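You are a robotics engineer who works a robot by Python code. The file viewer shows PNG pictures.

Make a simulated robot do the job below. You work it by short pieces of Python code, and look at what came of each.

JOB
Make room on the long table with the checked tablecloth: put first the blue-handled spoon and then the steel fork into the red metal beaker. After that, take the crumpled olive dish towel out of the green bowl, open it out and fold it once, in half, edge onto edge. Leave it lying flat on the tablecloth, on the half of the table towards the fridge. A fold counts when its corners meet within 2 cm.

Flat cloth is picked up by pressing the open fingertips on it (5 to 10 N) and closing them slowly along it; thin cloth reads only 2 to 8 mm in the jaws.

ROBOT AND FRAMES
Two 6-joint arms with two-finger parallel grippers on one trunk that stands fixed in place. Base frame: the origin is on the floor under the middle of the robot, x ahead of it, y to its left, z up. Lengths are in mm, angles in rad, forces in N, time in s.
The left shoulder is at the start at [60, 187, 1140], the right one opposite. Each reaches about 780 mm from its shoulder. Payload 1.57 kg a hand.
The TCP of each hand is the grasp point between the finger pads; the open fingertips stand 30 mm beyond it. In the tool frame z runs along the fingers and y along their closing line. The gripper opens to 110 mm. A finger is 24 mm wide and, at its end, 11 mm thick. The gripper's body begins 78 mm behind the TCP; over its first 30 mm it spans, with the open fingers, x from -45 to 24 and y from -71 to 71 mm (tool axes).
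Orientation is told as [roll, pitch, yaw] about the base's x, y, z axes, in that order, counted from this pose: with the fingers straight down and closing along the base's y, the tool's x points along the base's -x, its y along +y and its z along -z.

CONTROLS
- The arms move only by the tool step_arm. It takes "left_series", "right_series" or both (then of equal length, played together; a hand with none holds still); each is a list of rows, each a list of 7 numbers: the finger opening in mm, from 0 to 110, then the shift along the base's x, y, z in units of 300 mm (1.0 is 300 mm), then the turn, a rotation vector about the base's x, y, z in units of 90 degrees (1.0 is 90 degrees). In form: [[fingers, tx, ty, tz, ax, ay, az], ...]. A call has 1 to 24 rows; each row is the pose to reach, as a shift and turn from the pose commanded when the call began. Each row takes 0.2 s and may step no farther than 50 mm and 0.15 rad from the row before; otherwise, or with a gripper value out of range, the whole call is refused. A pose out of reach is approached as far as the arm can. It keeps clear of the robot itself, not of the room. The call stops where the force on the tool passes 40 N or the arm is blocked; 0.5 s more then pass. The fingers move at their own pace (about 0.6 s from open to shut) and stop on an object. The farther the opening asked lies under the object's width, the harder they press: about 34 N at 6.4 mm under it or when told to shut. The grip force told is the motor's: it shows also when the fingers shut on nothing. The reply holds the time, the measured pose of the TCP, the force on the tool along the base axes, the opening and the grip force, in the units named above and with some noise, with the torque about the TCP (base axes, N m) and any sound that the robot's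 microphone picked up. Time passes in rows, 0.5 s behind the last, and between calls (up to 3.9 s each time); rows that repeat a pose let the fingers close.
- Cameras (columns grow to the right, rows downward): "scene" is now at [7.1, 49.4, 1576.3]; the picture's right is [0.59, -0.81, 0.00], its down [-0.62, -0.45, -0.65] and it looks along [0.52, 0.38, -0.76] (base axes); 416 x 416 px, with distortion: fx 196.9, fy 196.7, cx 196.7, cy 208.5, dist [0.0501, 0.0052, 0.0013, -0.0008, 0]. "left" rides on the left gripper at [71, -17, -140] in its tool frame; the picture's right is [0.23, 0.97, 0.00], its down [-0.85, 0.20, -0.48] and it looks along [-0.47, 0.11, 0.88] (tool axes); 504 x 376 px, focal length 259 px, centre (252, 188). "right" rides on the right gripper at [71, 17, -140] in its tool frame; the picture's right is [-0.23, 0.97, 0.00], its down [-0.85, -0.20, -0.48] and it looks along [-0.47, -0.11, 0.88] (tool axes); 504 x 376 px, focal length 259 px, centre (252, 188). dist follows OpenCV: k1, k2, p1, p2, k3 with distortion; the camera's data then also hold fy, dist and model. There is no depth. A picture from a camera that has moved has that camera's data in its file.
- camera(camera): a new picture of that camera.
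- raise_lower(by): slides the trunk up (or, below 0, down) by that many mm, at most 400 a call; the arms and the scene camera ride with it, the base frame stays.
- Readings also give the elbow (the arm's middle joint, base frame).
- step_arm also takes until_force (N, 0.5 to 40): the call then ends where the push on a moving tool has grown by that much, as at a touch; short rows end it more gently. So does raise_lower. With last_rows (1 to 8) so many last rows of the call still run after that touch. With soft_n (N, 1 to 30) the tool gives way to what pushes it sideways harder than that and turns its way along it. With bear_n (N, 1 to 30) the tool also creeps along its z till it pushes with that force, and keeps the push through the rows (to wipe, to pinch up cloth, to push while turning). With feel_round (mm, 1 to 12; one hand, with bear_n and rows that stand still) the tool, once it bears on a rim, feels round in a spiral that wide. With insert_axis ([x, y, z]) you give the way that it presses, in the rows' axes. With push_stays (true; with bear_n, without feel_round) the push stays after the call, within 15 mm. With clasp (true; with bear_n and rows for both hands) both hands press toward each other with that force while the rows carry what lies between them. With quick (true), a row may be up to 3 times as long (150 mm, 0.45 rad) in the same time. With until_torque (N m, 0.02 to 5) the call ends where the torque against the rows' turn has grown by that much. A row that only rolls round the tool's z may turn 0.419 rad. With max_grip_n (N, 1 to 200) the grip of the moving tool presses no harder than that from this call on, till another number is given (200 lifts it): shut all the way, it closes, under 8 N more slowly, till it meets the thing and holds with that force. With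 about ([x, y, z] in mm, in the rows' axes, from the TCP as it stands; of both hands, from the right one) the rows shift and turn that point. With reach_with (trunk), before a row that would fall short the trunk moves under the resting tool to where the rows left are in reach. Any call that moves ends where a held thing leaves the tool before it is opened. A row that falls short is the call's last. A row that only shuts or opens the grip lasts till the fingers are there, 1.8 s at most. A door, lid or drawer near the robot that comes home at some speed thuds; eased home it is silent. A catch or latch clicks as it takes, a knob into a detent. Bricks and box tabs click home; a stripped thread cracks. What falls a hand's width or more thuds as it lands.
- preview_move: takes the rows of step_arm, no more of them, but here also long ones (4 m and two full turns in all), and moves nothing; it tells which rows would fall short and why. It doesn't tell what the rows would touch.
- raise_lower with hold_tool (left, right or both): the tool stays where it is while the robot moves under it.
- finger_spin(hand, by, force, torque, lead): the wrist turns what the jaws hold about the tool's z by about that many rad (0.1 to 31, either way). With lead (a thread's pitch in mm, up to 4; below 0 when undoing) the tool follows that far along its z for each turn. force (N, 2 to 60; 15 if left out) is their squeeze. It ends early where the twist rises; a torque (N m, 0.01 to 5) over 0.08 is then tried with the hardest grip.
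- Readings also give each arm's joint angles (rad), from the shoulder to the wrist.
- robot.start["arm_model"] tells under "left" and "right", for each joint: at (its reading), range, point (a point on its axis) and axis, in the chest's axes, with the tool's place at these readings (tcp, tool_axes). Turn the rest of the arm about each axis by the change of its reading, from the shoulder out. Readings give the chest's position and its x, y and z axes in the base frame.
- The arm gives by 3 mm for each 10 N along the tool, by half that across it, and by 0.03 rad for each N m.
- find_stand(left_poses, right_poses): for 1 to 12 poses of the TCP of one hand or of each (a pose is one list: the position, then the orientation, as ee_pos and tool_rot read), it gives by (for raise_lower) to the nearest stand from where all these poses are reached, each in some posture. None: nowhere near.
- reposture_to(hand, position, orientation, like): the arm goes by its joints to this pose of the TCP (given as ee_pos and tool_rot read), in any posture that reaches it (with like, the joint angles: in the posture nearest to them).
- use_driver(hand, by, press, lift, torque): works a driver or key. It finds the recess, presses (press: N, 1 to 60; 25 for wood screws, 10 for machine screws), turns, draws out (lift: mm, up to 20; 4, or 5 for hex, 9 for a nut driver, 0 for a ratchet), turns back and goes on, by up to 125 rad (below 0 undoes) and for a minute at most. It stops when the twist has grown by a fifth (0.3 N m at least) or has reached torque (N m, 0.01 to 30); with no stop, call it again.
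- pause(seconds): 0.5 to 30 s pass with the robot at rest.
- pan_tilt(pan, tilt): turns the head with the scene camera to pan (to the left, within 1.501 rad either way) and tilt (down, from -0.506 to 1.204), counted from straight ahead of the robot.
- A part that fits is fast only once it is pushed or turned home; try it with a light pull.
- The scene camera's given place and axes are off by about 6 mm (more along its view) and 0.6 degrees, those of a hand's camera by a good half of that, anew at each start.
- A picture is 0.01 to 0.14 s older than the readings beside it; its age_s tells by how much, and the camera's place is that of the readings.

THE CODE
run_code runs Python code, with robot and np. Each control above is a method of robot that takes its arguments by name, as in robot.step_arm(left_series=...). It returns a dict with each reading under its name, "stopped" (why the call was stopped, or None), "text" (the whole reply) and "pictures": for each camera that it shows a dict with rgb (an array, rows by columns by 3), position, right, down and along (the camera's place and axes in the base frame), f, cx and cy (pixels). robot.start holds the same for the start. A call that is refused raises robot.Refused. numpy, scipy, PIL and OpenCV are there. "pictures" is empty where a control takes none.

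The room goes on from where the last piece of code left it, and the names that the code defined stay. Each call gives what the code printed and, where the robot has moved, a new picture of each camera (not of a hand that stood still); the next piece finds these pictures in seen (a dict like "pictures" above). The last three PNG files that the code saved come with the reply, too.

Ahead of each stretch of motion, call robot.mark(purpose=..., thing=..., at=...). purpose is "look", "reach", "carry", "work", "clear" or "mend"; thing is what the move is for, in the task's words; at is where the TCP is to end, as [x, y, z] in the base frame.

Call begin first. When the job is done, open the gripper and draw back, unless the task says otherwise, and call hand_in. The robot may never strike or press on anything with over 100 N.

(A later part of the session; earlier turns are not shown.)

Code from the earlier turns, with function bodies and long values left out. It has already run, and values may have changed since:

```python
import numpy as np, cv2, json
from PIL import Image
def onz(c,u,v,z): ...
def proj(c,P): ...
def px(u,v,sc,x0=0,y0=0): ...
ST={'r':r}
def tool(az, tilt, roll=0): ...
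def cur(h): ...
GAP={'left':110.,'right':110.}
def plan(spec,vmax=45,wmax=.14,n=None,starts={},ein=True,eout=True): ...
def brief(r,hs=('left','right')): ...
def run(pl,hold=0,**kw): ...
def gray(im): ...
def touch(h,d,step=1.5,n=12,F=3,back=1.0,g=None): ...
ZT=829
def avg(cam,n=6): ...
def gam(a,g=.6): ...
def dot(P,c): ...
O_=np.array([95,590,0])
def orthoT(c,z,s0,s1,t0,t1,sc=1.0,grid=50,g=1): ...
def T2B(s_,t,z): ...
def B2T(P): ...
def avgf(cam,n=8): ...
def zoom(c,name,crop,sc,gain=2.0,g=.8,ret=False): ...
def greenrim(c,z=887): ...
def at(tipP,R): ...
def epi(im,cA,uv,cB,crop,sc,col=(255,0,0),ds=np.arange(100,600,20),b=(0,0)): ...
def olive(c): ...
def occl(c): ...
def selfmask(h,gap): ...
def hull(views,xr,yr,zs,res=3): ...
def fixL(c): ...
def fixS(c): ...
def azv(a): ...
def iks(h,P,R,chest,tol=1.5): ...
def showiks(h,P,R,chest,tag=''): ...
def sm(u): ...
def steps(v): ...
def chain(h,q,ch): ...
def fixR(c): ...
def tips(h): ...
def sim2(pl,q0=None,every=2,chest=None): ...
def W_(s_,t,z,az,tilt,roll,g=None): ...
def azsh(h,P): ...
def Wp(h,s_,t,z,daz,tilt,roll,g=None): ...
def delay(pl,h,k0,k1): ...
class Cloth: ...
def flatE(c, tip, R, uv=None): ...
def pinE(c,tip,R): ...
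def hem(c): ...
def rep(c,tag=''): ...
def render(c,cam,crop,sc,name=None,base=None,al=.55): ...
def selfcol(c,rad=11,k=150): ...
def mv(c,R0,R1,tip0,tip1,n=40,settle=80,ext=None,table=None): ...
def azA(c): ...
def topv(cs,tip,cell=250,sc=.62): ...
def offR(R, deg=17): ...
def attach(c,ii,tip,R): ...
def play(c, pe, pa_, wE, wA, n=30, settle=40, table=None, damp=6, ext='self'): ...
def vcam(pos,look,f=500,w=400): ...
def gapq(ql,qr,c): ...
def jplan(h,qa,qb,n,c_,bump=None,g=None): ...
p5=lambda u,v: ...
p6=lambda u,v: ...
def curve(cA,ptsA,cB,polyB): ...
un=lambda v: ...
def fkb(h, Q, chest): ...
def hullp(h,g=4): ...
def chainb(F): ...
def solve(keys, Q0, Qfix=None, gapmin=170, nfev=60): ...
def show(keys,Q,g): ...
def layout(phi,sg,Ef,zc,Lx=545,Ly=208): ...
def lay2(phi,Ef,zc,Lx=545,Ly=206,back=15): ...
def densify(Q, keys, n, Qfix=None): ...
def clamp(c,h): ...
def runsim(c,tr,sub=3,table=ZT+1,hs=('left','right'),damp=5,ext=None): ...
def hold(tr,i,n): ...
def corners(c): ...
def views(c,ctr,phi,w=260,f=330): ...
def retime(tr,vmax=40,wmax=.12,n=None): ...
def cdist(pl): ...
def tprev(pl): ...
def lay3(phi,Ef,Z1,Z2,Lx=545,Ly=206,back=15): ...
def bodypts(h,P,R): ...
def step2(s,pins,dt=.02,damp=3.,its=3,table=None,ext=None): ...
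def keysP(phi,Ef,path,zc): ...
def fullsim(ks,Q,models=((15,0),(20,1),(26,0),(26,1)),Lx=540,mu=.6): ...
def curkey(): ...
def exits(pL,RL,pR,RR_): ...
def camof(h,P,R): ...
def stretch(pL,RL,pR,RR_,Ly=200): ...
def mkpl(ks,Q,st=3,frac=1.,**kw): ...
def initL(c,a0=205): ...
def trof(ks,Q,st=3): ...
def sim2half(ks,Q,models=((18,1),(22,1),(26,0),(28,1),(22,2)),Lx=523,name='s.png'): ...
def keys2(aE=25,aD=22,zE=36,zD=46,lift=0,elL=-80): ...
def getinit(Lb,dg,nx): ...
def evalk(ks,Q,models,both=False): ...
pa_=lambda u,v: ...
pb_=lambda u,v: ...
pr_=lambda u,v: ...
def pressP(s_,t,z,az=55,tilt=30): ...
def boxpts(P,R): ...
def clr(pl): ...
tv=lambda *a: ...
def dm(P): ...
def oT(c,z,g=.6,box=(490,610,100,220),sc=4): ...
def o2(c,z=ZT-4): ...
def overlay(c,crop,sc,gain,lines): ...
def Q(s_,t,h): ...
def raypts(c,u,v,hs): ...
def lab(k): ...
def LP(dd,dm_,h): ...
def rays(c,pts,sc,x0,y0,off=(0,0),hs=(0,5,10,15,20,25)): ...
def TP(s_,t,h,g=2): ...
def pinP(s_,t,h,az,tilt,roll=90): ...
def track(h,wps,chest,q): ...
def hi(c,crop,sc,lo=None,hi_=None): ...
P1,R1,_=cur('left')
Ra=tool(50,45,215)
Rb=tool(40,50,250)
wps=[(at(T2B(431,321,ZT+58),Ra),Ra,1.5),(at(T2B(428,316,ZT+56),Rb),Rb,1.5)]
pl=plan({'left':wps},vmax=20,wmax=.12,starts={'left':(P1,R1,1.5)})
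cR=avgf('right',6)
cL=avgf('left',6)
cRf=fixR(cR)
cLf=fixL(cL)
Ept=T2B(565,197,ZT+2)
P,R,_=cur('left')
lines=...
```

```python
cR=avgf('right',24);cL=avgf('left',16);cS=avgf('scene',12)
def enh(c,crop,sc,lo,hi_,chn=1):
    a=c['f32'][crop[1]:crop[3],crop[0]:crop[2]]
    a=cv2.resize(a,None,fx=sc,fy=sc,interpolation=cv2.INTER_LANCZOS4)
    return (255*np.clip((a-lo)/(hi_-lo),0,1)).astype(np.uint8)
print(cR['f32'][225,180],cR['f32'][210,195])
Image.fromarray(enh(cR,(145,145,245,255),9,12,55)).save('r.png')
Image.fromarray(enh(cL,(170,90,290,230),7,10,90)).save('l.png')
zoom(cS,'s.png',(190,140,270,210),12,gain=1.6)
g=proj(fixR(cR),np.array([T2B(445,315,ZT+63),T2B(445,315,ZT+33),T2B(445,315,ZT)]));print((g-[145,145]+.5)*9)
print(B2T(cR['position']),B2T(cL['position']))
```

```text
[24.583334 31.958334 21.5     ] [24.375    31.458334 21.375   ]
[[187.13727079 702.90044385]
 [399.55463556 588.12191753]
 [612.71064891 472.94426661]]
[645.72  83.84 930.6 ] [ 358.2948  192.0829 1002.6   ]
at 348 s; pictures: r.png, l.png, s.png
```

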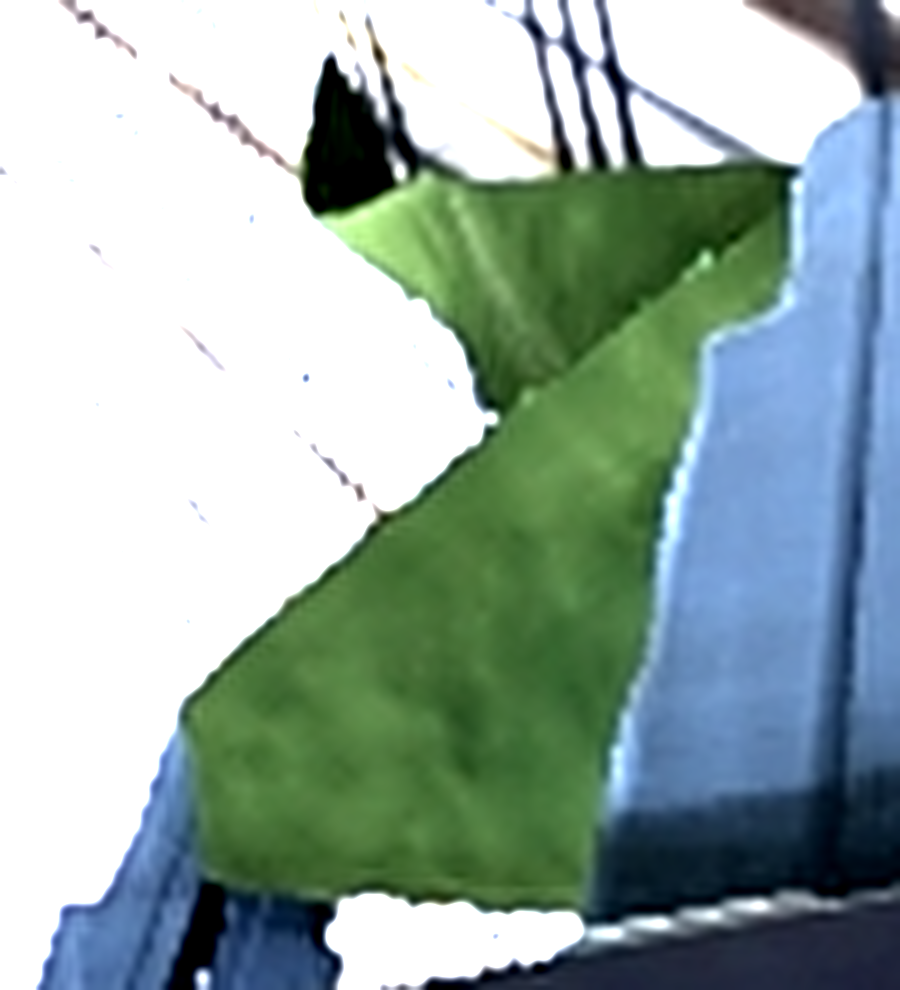

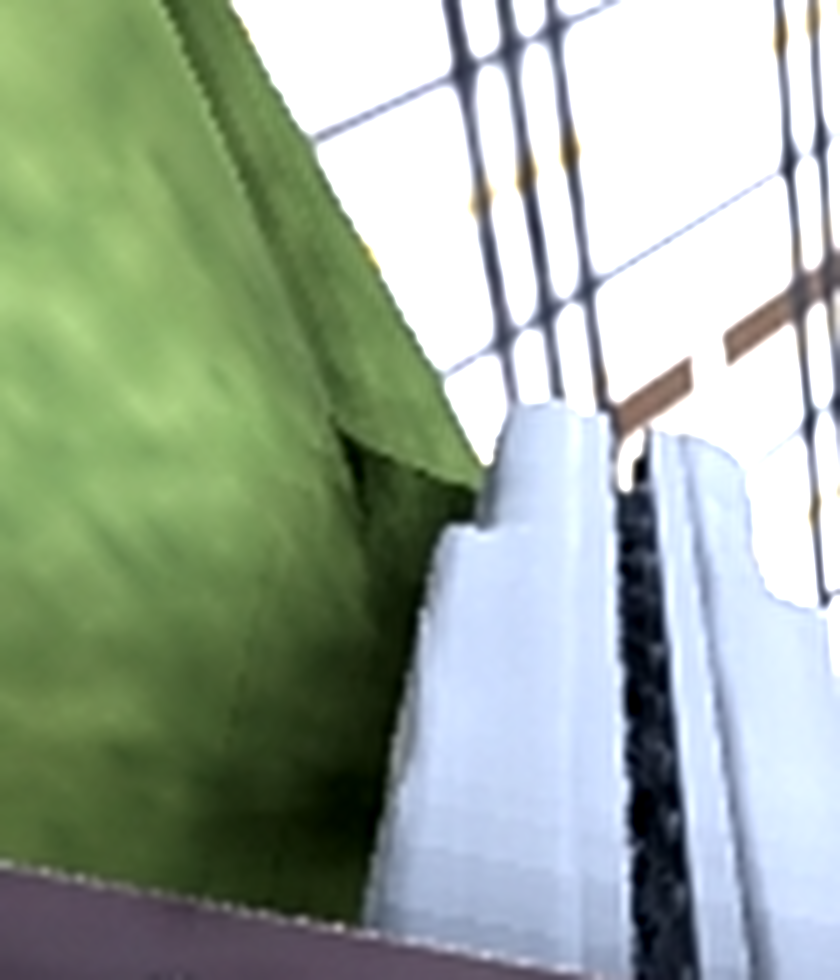

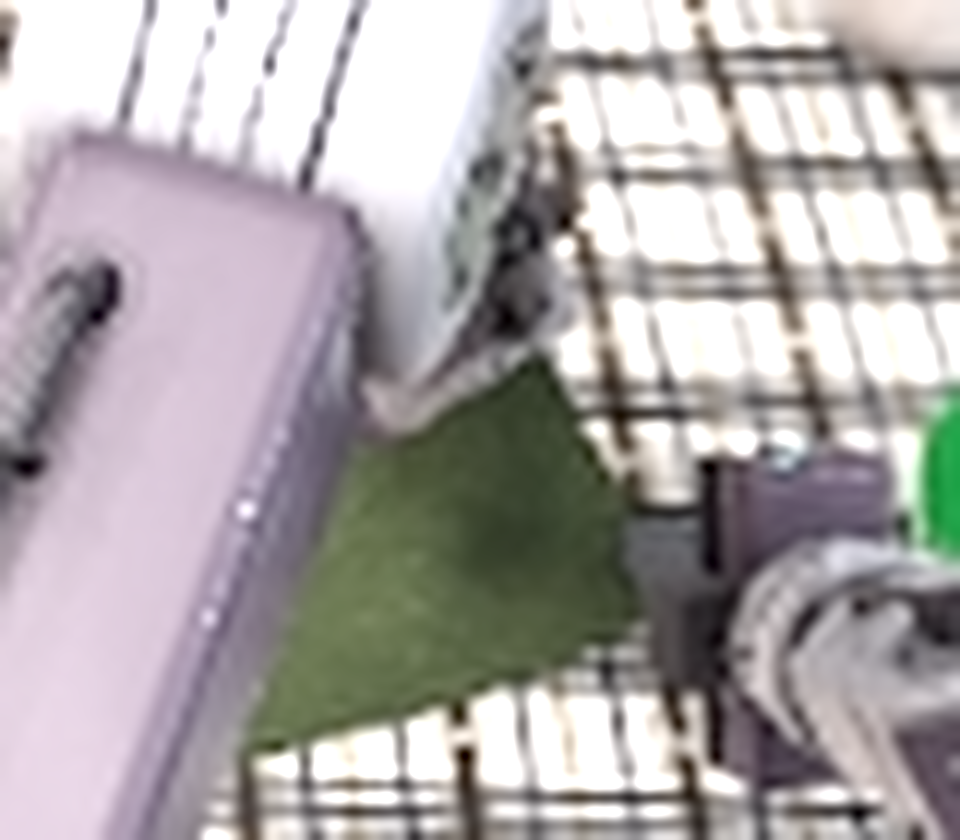

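```python
cLf=fixL(cL);cRf=fixR(cR)
rays(cLf,dict(kink=(335,420),edge_fing=(480,490),up1=(165,0),low1=(232,0),low2=(480,470)),7,170,90,hs=(0,10,20,30,40,50,60,70))
Image.fromarray(enh(cL,(0,0,320,300),3,10,100)).save('l.png')
P,R,_=cur('left')
for x in(-12,12):
  for y in(-11,0,11):
    print(x,y,(B2T(P+R@[x,y,30])-[0,0,ZT]).round(),(B2T(P+R@[x,y,18])-[0,0,ZT]).round())
```

```text
kink [(435, 335), (431, 327), (426, 319), (422, 311), (418, 303), (413, 295), (409, 287), (405, 279)]
edge_fing [(454, 359), (448, 350), (443, 340), (438, 331), (432, 321), (427, 312), (422, 303), (416, 293)]
up1 [(381, 323), (380, 316), (378, 309), (377, 301), (376, 294), (375, 286), (373, 279), (372, 272)]
low1 [(383, 333), (381, 325), (380, 317), (379, 309), (377, 301), (376, 293), (374, 285), (373, 277)]
low2 [(451, 360), (446, 350), (441, 341), (435, 331), (430, 322), (425, 312), (420, 303), (414, 294)]
-12 -11 [437. 308.  46.] [437. 299.  53.]
-12 0 [441. 315.  53.] [441. 306.  61.]
-12 11 [445. 322.  61.] [445. 313.  69.]
12 -11 [415. 314.  52.] [415. 305.  60.]
12 0 [418. 320.  60.] [418. 311.  67.]
12 11 [422. 327.  68.] [422. 318.  75.]
at 348 s; pictures: l.png
```

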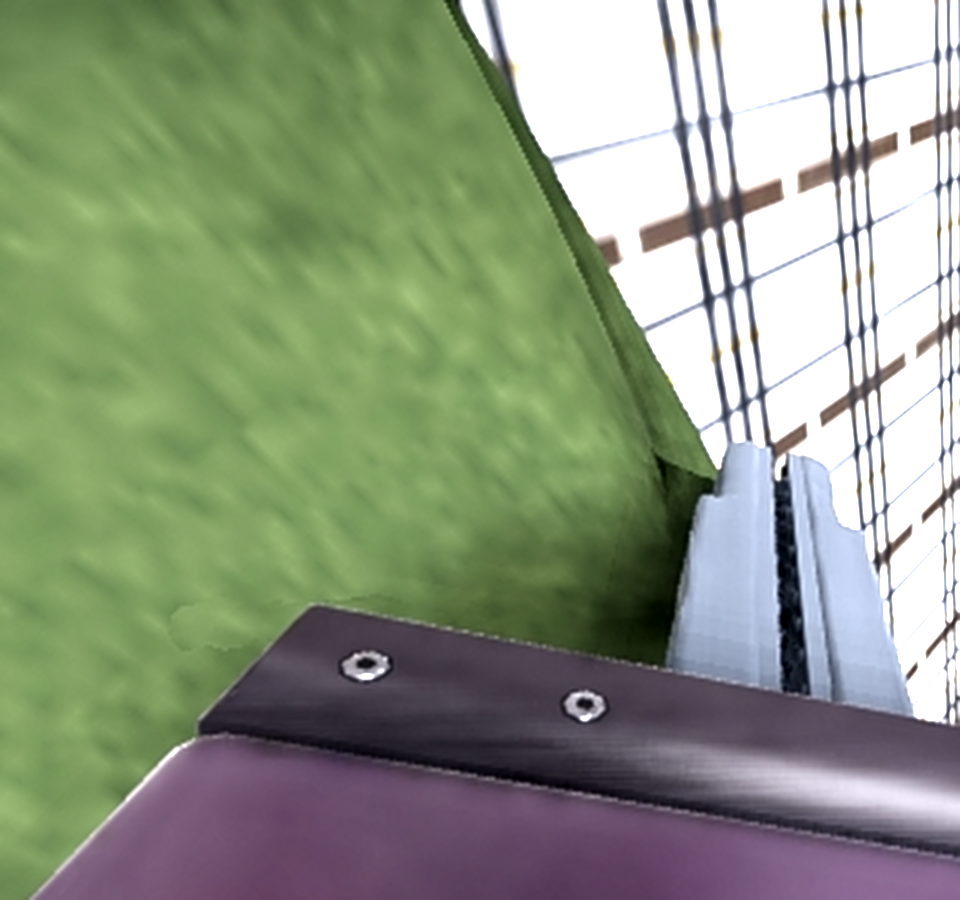

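```python
cR0,cL0=cR,cL
P1,R1,_=cur('left');Rb=tool(40,50,250)
wps=[(at(T2B(433,337,ZT+50),Rb),Rb,1.5)]
pl=plan({'left':wps},vmax=8,starts={'left':(P1,R1,1.5)})
robot.mark(purpose='mend',thing='tucked far corner of the dish towel',at=wps[-1][0].tolist())
r=run(pl,hold=1)
cR=avgf('right',16);cL=avgf('left',12)
Image.fromarray(enh(cR,(135,135,245,255),8,12,60)).save('r.png')
Image.fromarray(enh(cL,(170,90,310,230),7,10,90)).save('l.png')
print(B2T(tips('left')))
```

```text
t 349.6 stopped: None
  left [612.0, 461.6, 897.9] [0.849, 0.267, -1.103] F [-0.4, -1.1, -0.8] gap 2.3 grip 33.8 q [0.36, 0.972, 0.0, 1.511, -2.203, 0.323, 0.527]
   left joints allow a turn about the tool's z of: [3.491, -2.443] | chest position: [1.7, 1.9, 1098.8]
[431.26037677 335.93271246 878.78033576]
at 350 s; pictures: scene, left, r.png, l.png
```

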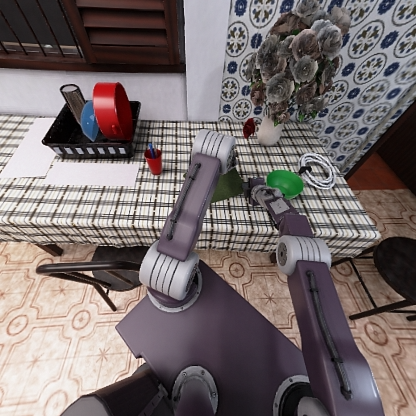

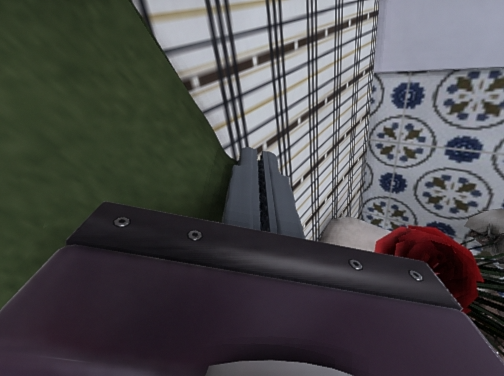

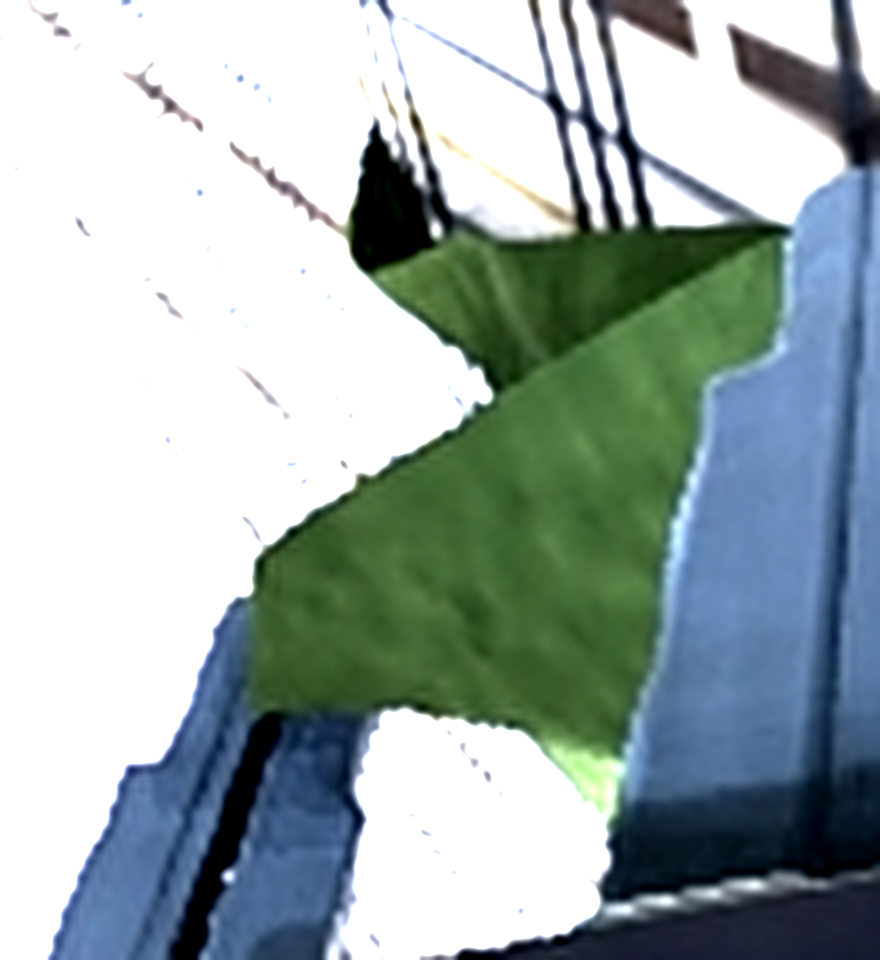

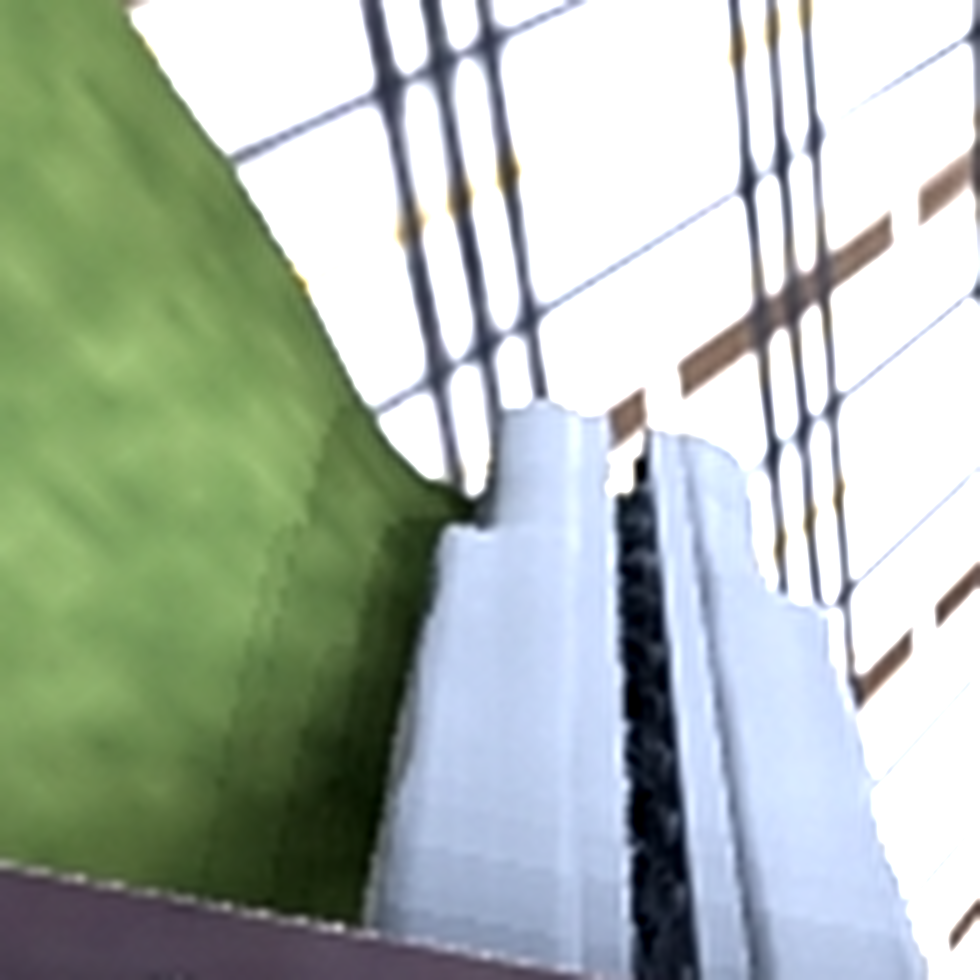

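```python
cRf=fixR(cR);cLf=fixL(cL)
P,R,_=cur('left')
lines=[([P+R@[x,y,z] for x,z in((-12,-20),(-12,30),(12,30),(12,-20))],col) for y,col in((-11,(255,0,0)),(0,(255,255,0)),(11,(0,0,255)))]
Image.fromarray(overlay(cRf,(135,135,245,255),8,3,lines)).save('r.png')
for nm,(u,v) in dict(tip=(260,560),k=(250,705)).items():
    uu,vv=px(u,v,8,135,135)
    print(nm)
    for h in (44,48,52,54,56,58,60,64):
        p=onz(cRf,uu,vv,ZT+h);q=B2T(p)
        uvL=(proj(cLf,p[None])[0]-[170,90]+.5)*7-.5
        print('  h',h,(q[:2]+[3,-2]).round(),'dE %.0f'%np.linalg.norm(p-Ept),'L7',uvL.round(),'tool',(R.T@(p-P)).round())
Image.fromarray(enh(cR,(200,90,330,260),6,12,70)).save('r2.png')
rays(cRf,dict(E=(1110,183)),4,0,100,off=(3,-2),hs=(0,4,8,12))
```

```text
tip
  h 44 [431. 363.] dE 221 L7 [704. 385.] tool [ 8. 12. 56.]
  h 48 [446. 343.] dE 197 L7 [640. 581.] tool [-10.   8.  38.]
  h 52 [461. 324.] dE 175 L7 [570. 794.] tool [-27.   5.  21.]
  h 54 [469. 314.] dE 163 L7 [533. 907.] tool [-36.   3.  12.]
  h 56 [476. 304.] dE 152 L7 [ 494. 1024.] tool [-44.   1.   3.]
  h 58 [484. 294.] dE 142 L7 [ 454. 1147.] tool [-53.  -1.  -5.]
  h 60 [491. 285.] dE 131 L7 [ 412. 1275.] tool [-62.  -2. -14.]
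  h 64 [507. 265.] dE 112 L7 [ 322. 1550.] tool [-79.  -6. -32.]
k
  h 44 [351. 424.] dE 318 L7 [ 959. -469.] tool [ 97.  21. 103.]
  h 48 [372. 400.] dE 288 L7 [ 886. -246.] tool [73. 17. 82.]
  h 52 [392. 376.] dE 258 L7 [808.  -4.] tool [49. 13. 61.]
  h 54 [403. 365.] dE 243 L7 [766. 125.] tool [38. 10. 51.]
  h 56 [413. 353.] dE 228 L7 [723. 259.] tool [26.  8. 40.]
  h 58 [423. 341.] dE 213 L7 [678. 399.] tool [14.  6. 30.]
  h 60 [434. 329.] dE 198 L7 [630. 545.] tool [ 2.  4. 20.]
  h 64 [454. 305.] dE 170 L7 [529. 858.] tool [-21.   0.  -1.]
E [(561, 198), (565, 193), (568, 189), (571, 185)]
at 350 s; pictures: r.png, r2.png
```

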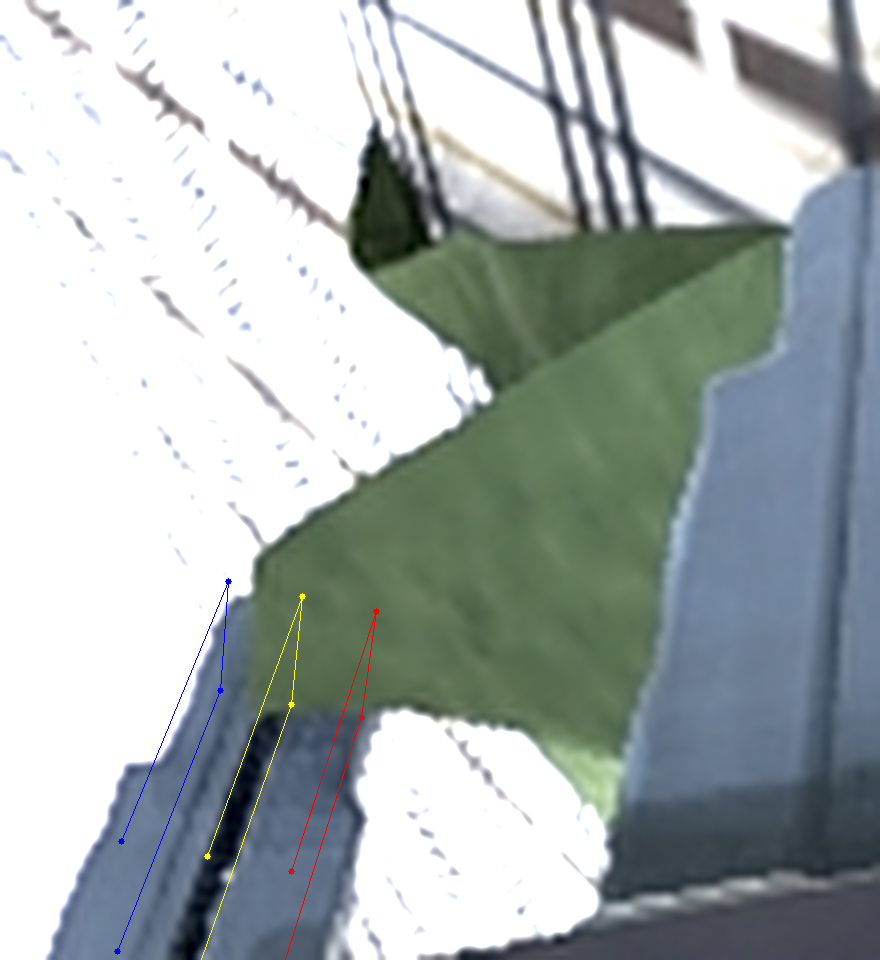

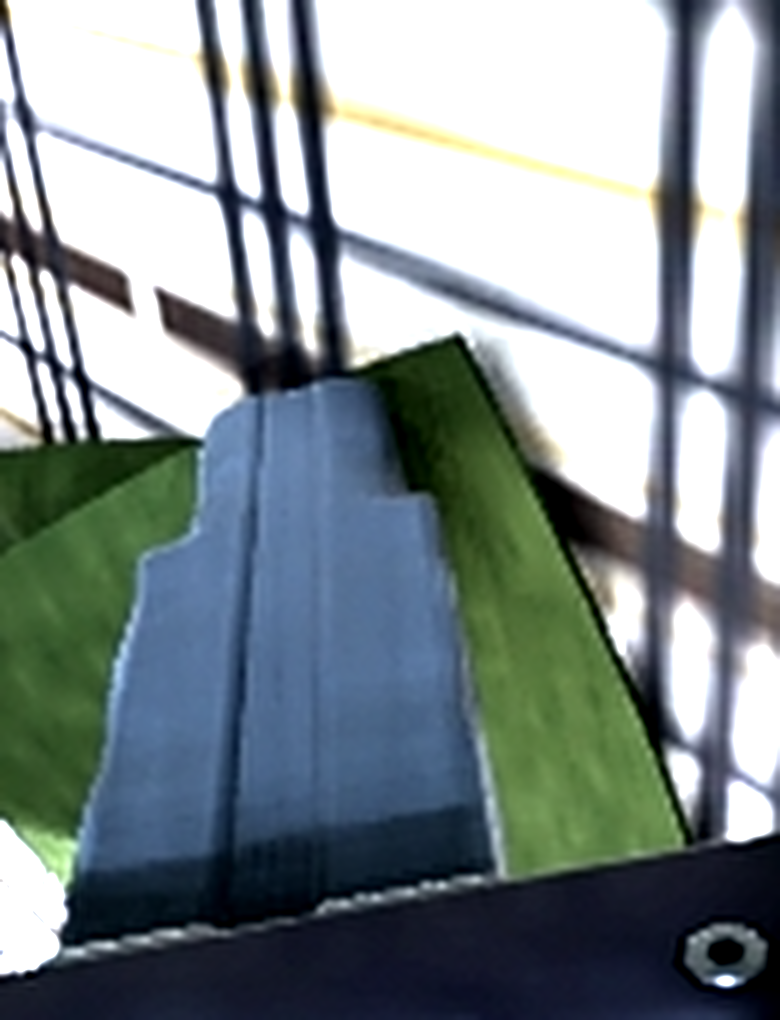

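```python
Rold=np.array([[ 0.42456852,  0.85143385,  0.3078993 ],[ 0.67839705, -0.52437409,  0.51459621],[ 0.59959904, -0.00960338, -0.80024294]])
Pold=np.array([616.5,453.5,907.5])
try:
    co=camof('left',Pold,Rold)
    co.update({k:cL[k] for k in('f','cx','cy')})
    rays(fixL(co),dict(F=(22,263),e2=(0,490),mid=(250,283),e3=(440,308)),2,0,0,hs=(0,5,10,15,20,25,30))
except Exception as ex: print(ex)
cS=avgf('scene',12)
Image.fromarray(orthoT(fixS(cS),ZT+4,150,650,30,430,2,50,.8)).save('s.png')
Image.fromarray(orthoT(fixL(cL),ZT+4,250,520,150,400,3,50,.6)).save('l.png')
```

```text
F [(241, 262), (245, 262), (249, 263), (253, 263), (257, 264), (261, 264), (265, 264)]
e2 [(289, 181), (292, 183), (295, 185), (298, 187), (301, 189), (304, 191), (307, 193)]
mid [(324, 302), (326, 302), (328, 301), (331, 301), (333, 300), (335, 300), (338, 299)]
e3 [(401, 335), (402, 334), (402, 333), (403, 332), (404, 331), (404, 330), (405, 328)]
at 350 s; pictures: s.png, l.png
```

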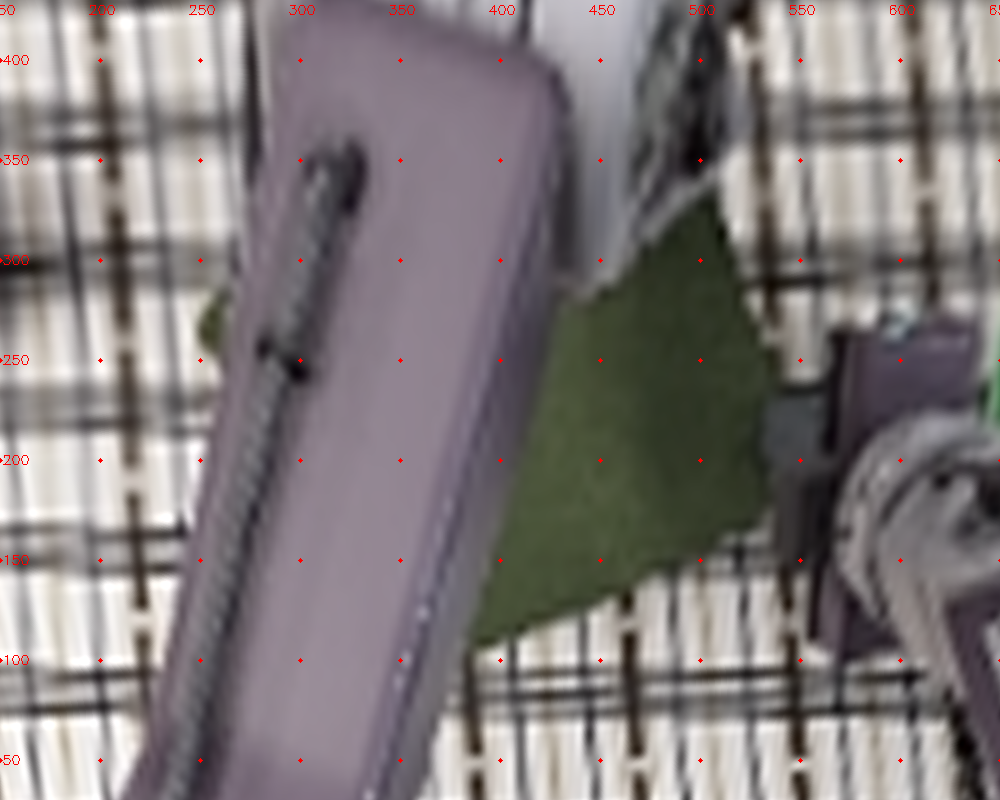

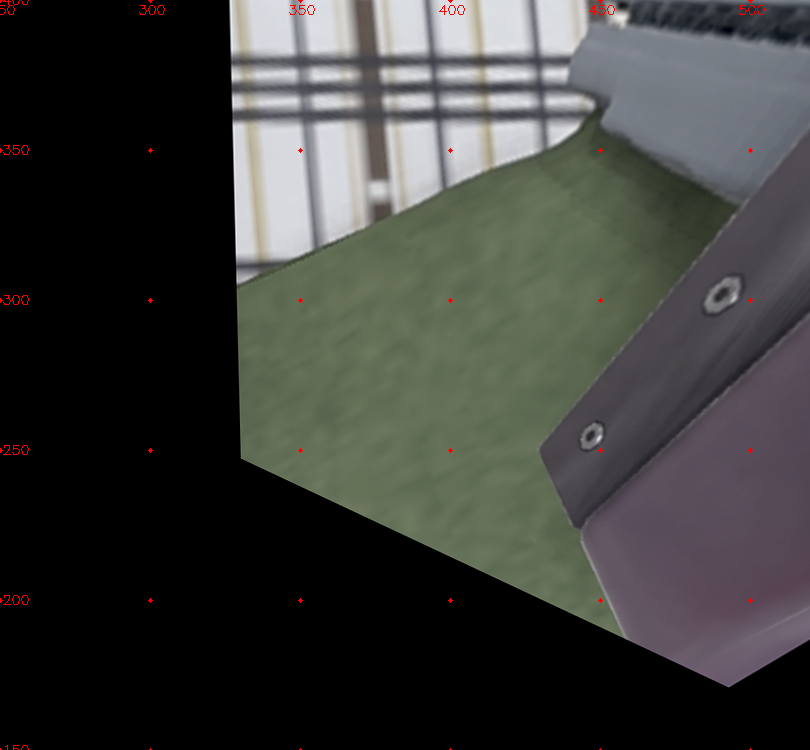

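```python
P1,R1,_=cur('left')
wps=[(at(T2B(444,342,ZT+45),Rb),Rb,1.5),(at(T2B(453,346,ZT+36),Rb),Rb,1.5)]
pl=plan({'left':wps},vmax=7,starts={'left':(P1,R1,1.5)})
print(tprev(pl))
robot.mark(purpose='mend',thing='far corner of the dish towel',at=wps[-1][0].tolist())
r=run(pl,hold=1)
cR=avgf('right',16);cL=avgf('left',12)
Image.fromarray(enh(cR,(135,125,245,245),8,12,60)).save('r.png')
Image.fromarray(enh(cL,(120,40,330,230),5,10,90)).save('l.png')
print(B2T(tips('left')),r['right_wrist_force'])
```

```text
every row is in reach
t 351.2 stopped: None
  left [634.1, 451.0, 885.7] [0.837, 0.266, -1.103] F [0.0, 0.2, 0.4] gap 2.3 grip 33.4 q [0.319, 1.051, 0.0, 1.381, -1.969, 0.312, 0.318]
   left joints allow a turn about the tool's z of: [3.316, -2.618] | chest position: [1.7, 1.9, 1098.8]
[453.49657596 345.79159541 866.31577923] [-0.6, 0.0, 1.7]
at 351 s; pictures: scene, left, r.png, l.png
```

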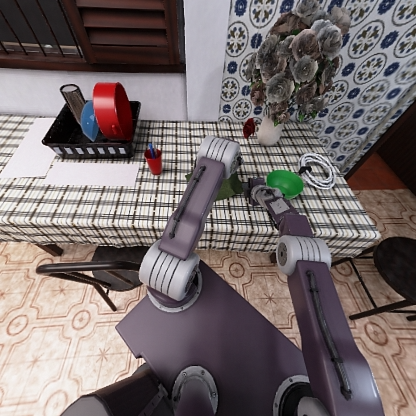

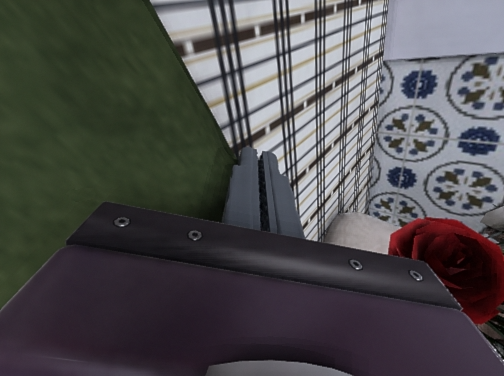

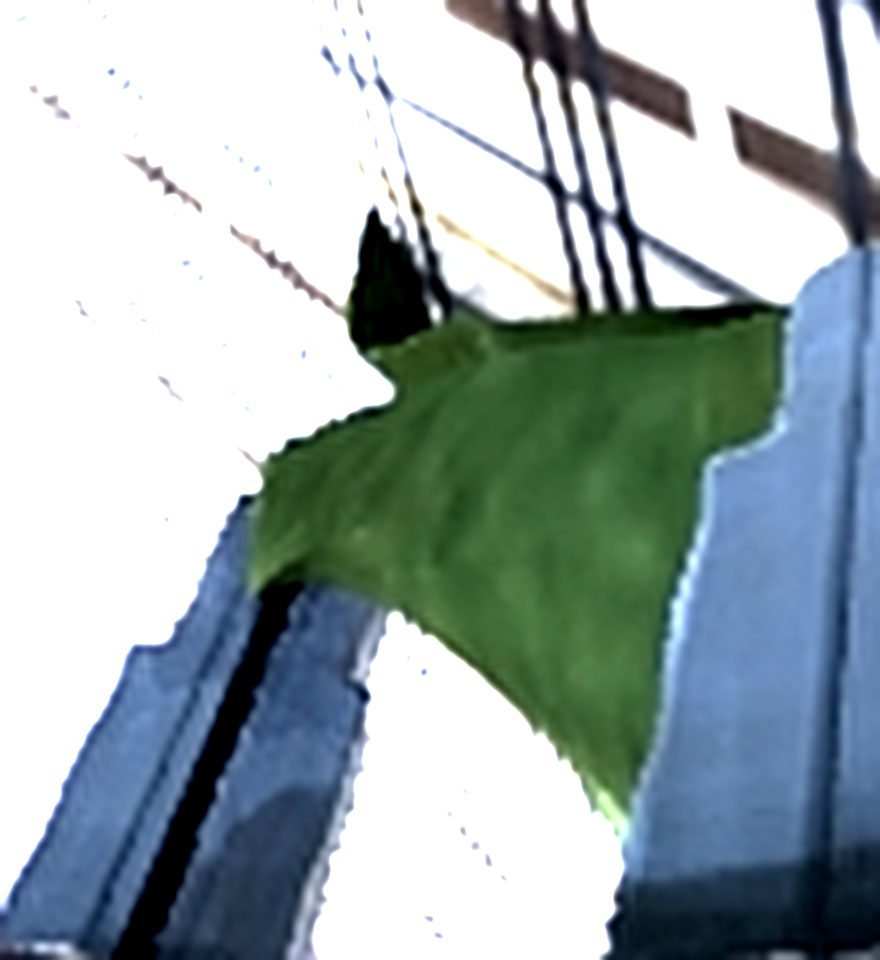

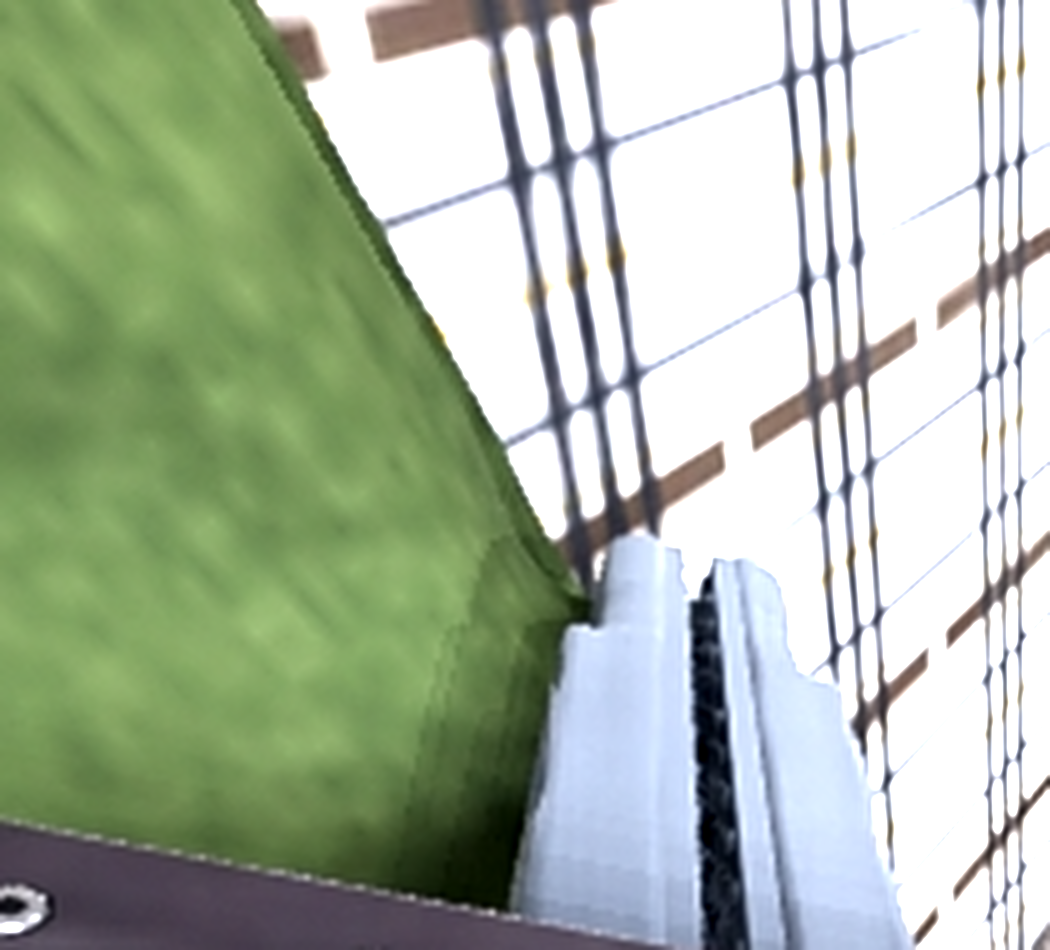

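```python
cR=avgf('right',32)
cRf=fixR(cR)
Image.fromarray(enh(cR,(150,140,215,215),14,8,50)).save('r.png')
P,R,_=cur('left')
for nm,(u,v) in dict(tip=(262,470),k=(255,595),k2=(300,575),e1=(330,425),e2=(400,395),e3=(500,350),e4=(600,343),e5=(760,322)).items():
    uu,vv=px(u,v,8,135,125)
    print(nm)
    for h in ((34,38,42,46,50,54) if nm in('tip','k','k2') else (0,5,10,15,20,25,30)):
        p=onz(cRf,uu,vv,ZT+h);q=B2T(p)
        print('  h',h,(q[:2]+[3,-2]).round(),'dE %.0f'%np.linalg.norm(p-Ept),'tool',(R.T@(p-P)).round(),'d',round(float((q[:2]+[3,-2]-np.array([565,197]))@np.array([.914,.407]))))
cS=avgf('scene',12)
Image.fromarray(orthoT(fixS(cS),ZT+4,150,650,30,430,2,50,.8)).save('s.png')
```

```text
tip
  h 34 [461. 363.] dE 202 tool [-1. 11. 47.] d -28
  h 38 [472. 346.] dE 183 tool [-14.   7.  31.] d -24
  h 42 [483. 330.] dE 164 tool [-27.   4.  16.] d -21
  h 46 [494. 313.] dE 146 tool [-40.   1.   1.] d -17
  h 50 [505. 296.] dE 128 tool [-53.  -3. -14.] d -14
  h 54 [517. 280.] dE 112 tool [-66.  -6. -30.] d -11
k
  h 34 [412. 400.] dE 260 tool [54. 17. 75.] d -57
  h 38 [426. 381.] dE 237 tool [37. 13. 58.] d -52
  h 42 [440. 363.] dE 215 tool [21.  9. 41.] d -47
  h 46 [454. 344.] dE 193 tool [ 5.  5. 24.] d -42
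  h 50 [468. 325.] dE 171 tool [-12.   2.   7.] d -37
  h 54 [482. 306.] dE 150 tool [-28.  -2. -10.] d -32
k2
  h 34 [439. 363.] dE 214 tool [20.  3. 47.] d -47
  h 38 [451. 346.] dE 194 tool [ 5.  0. 32.] d -43
  h 42 [464. 330.] dE 175 tool [-9. -3. 16.] d -38
  h 46 [476. 313.] dE 156 tool [-23.  -6.   1.] d -34
  h 50 [489. 297.] dE 138 tool [-37.  -8. -14.] d -29
  h 54 [501. 280.] dE 120 tool [-52. -11. -30.] d -25
e1
  h 0 [414. 438.] dE 288 tool [ 51.  16. 126.] d -40
  h 5 [425. 421.] dE 267 tool [ 38.  13. 110.] d -37
  h 10 [437. 403.] dE 246 tool [25. 10. 93.] d -33
  h 15 [448. 386.] dE 225 tool [11.  7. 76.] d -30
  h 20 [460. 368.] dE 205 tool [-2.  3. 60.] d -26
  h 25 [471. 351.] dE 185 tool [-16.   0.  43.] d -23
  h 30 [483. 333.] dE 164 tool [-29.  -3.  26.] d -20
e2
  h 0 [445. 390.] dE 231 tool [12. -3. 90.] d -31
  h 5 [455. 375.] dE 213 tool [ 0. -5. 75.] d -28
  h 10 [465. 360.] dE 195 tool [-11.  -7.  60.] d -25
  h 15 [475. 345.] dE 177 tool [-23.  -9.  45.] d -22
  h 20 [485. 330.] dE 159 tool [-34. -11.  30.] d -19
  h 25 [495. 314.] dE 142 tool [-46. -13.  16.] d -16
  h 30 [505. 299.] dE 125 tool [-57. -16.   1.] d -13
e3
  h 0 [479. 339.] dE 169 tool [-32. -22.  50.] d -21
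  h 5 [487. 326.] dE 154 tool [-41. -24.  37.] d -19
  h 10 [495. 313.] dE 139 tool [-50. -25.  24.] d -16
  h 15 [504. 301.] dE 124 tool [-60. -26.  11.] d -14
  h 20 [512. 288.] dE 110 tool [-69. -27.  -1.] d -11
  h 25 [520. 275.] dE 96 tool [-78. -28. -14.] d -9
  h 30 [529. 263.] dE 83 tool [-88. -30. -27.] d -6
e4
  h 0 [497. 303.] dE 129 tool [-57. -38.  23.] d -20
  h 5 [504. 292.] dE 116 tool [-65. -38.  11.] d -17
  h 10 [512. 281.] dE 103 tool [-73. -39.  -0.] d -15
  h 15 [519. 270.] dE 91 tool [-81. -39. -12.] d -12
  h 20 [527. 259.] dE 79 tool [-89. -40. -23.] d -10
  h 25 [534. 248.] dE 67 tool [-97. -40. -35.] d -7
  h 30 [542. 238.] dE 57 tool [-105.  -40.  -46.] d -5
e5
  h 0 [520. 259.] dE 80 tool [-88. -57. -11.] d -16
  h 5 [526. 250.] dE 69 tool [-95. -56. -21.] d -14
  h 10 [533. 241.] dE 59 tool [-101.  -56.  -31.] d -12
  h 15 [539. 233.] dE 49 tool [-108.  -55.  -40.] d -9
  h 20 [545. 224.] dE 41 tool [-115.  -55.  -50.] d -7
  h 25 [552. 215.] dE 35 tool [-121.  -54.  -60.] d -5
  h 30 [558. 207.] dE 32 tool [-128.  -54.  -70.] d -3
at 351 s; pictures: r.png, s.png
```

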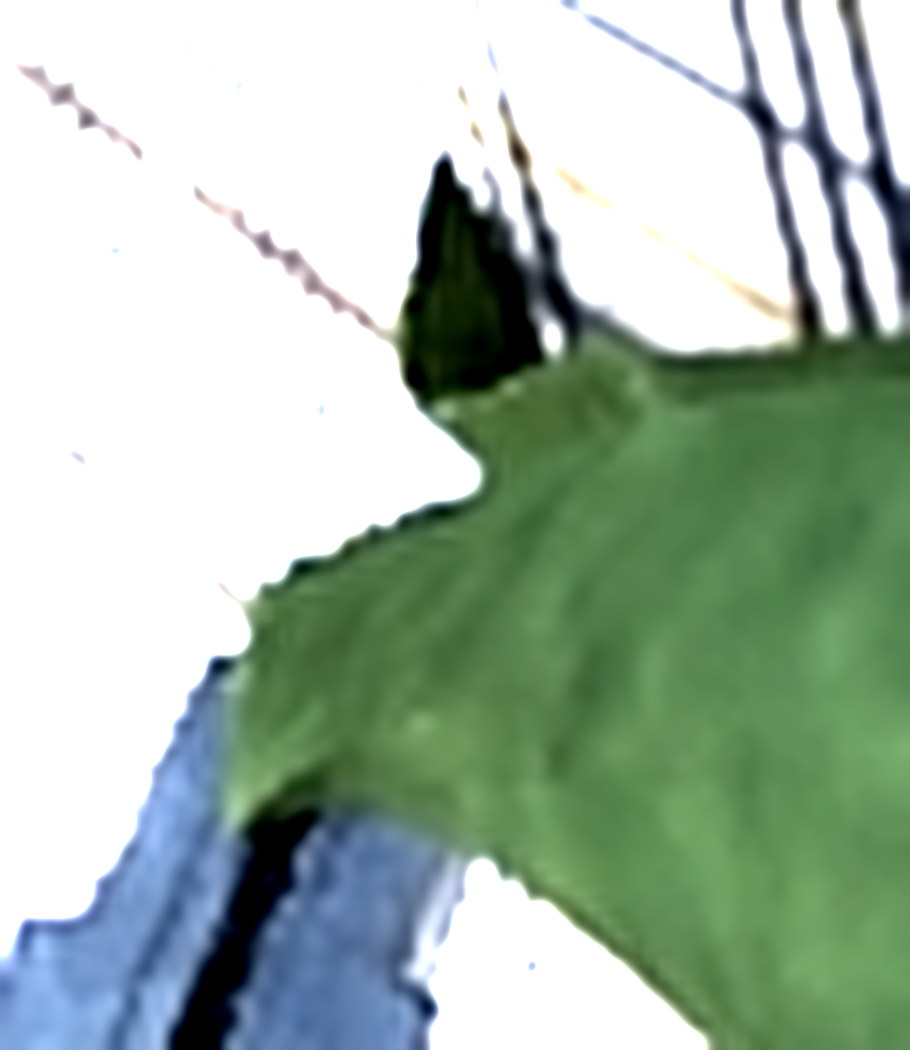

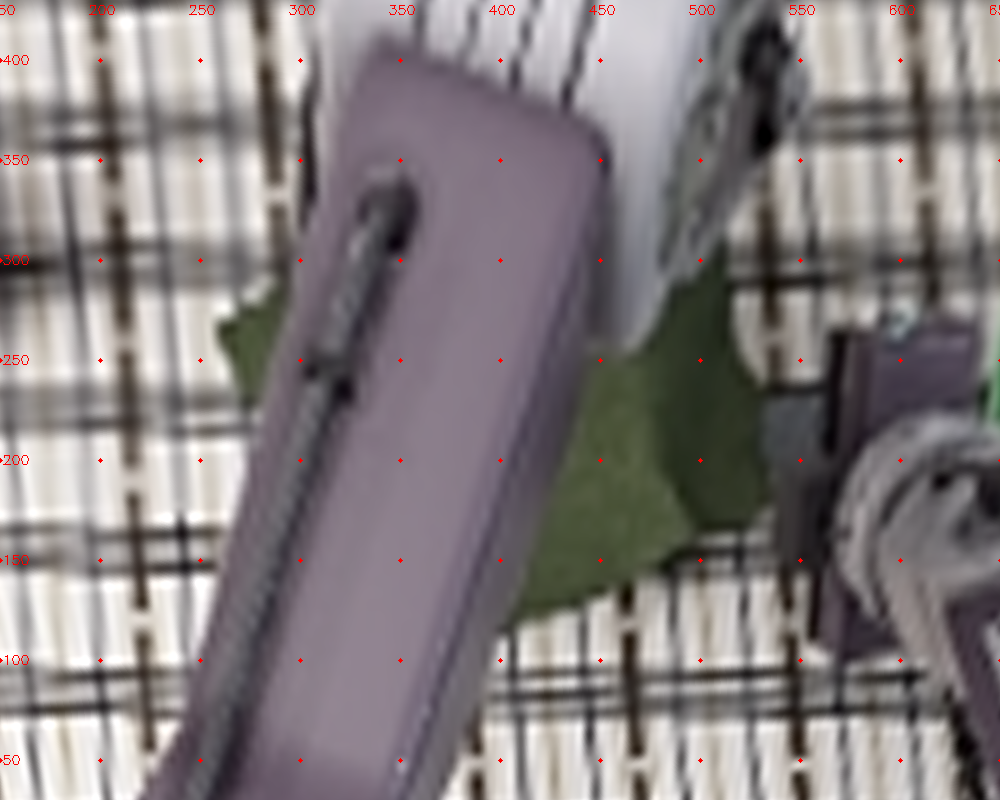

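```python
P1,R1,_=cur('left')
wps=[(at(T2B(461,352,ZT+25),Rb),Rb,1.5)]
pl=plan({'left':wps},vmax=6,starts={'left':(P1,R1,1.5)})
robot.mark(purpose='mend',thing='far corner of the dish towel',at=wps[-1][0].tolist())
r=run(pl,hold=1)
cR1=avgf('right',10)
a=enh(cR1,(135,125,245,245),7,12,60)
P1,R1,_=cur('left');print(B2T(tips('left')))
rows=[[18,0,0,2/300,0,0,0],[18,0,0,4/300,0,0,0],[18,0,0,5/300,0,0,0]]
robot.mark(purpose='clear',thing='far corner of the dish towel',at=(P1+[0,0,5]).tolist())
r=robot.step_arm(left_series=rows);ST['r']=r;GAP['left']=18;brief(r,['left'])
cR=avgf('right',12);cL=avgf('left',8)
Image.fromarray(np.hstack([a,enh(cR,(135,125,245,245),7,12,60)])).save('r.png')
Image.fromarray(enh(cL,(120,40,350,250),4,10,90)).save('l.png')
```

```text
t 352.3 stopped: None
  left [644.4, 449.9, 872.2] [0.837, 0.266, -1.104] F [-0.4, 0.5, 0.6] gap 2.3 grip 33.8 q [0.312, 1.108, 0.0, 1.311, -1.918, 0.312, 0.269]
   left joints allow a turn about the tool's z of: [3.316, -2.618] | chest position: [1.5, 1.8, 1098.8]
[460.99417207 352.96270279 852.81577923]
t 353.3 stopped: None
  left [643.3, 449.8, 877.4] [0.847, 0.267, -1.094] F [0.6, 0.0, -0.5] gap 18.6 grip 0.0 q [0.307, 1.1, 0.0, 1.314, -1.902, 0.323, 0.262]
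   left joints allow a turn about the tool's z of: [3.316, -2.793] | chest position: [1.8, 1.9, 1098.8]
at 354 s; pictures: scene, left, r.png, l.png
```

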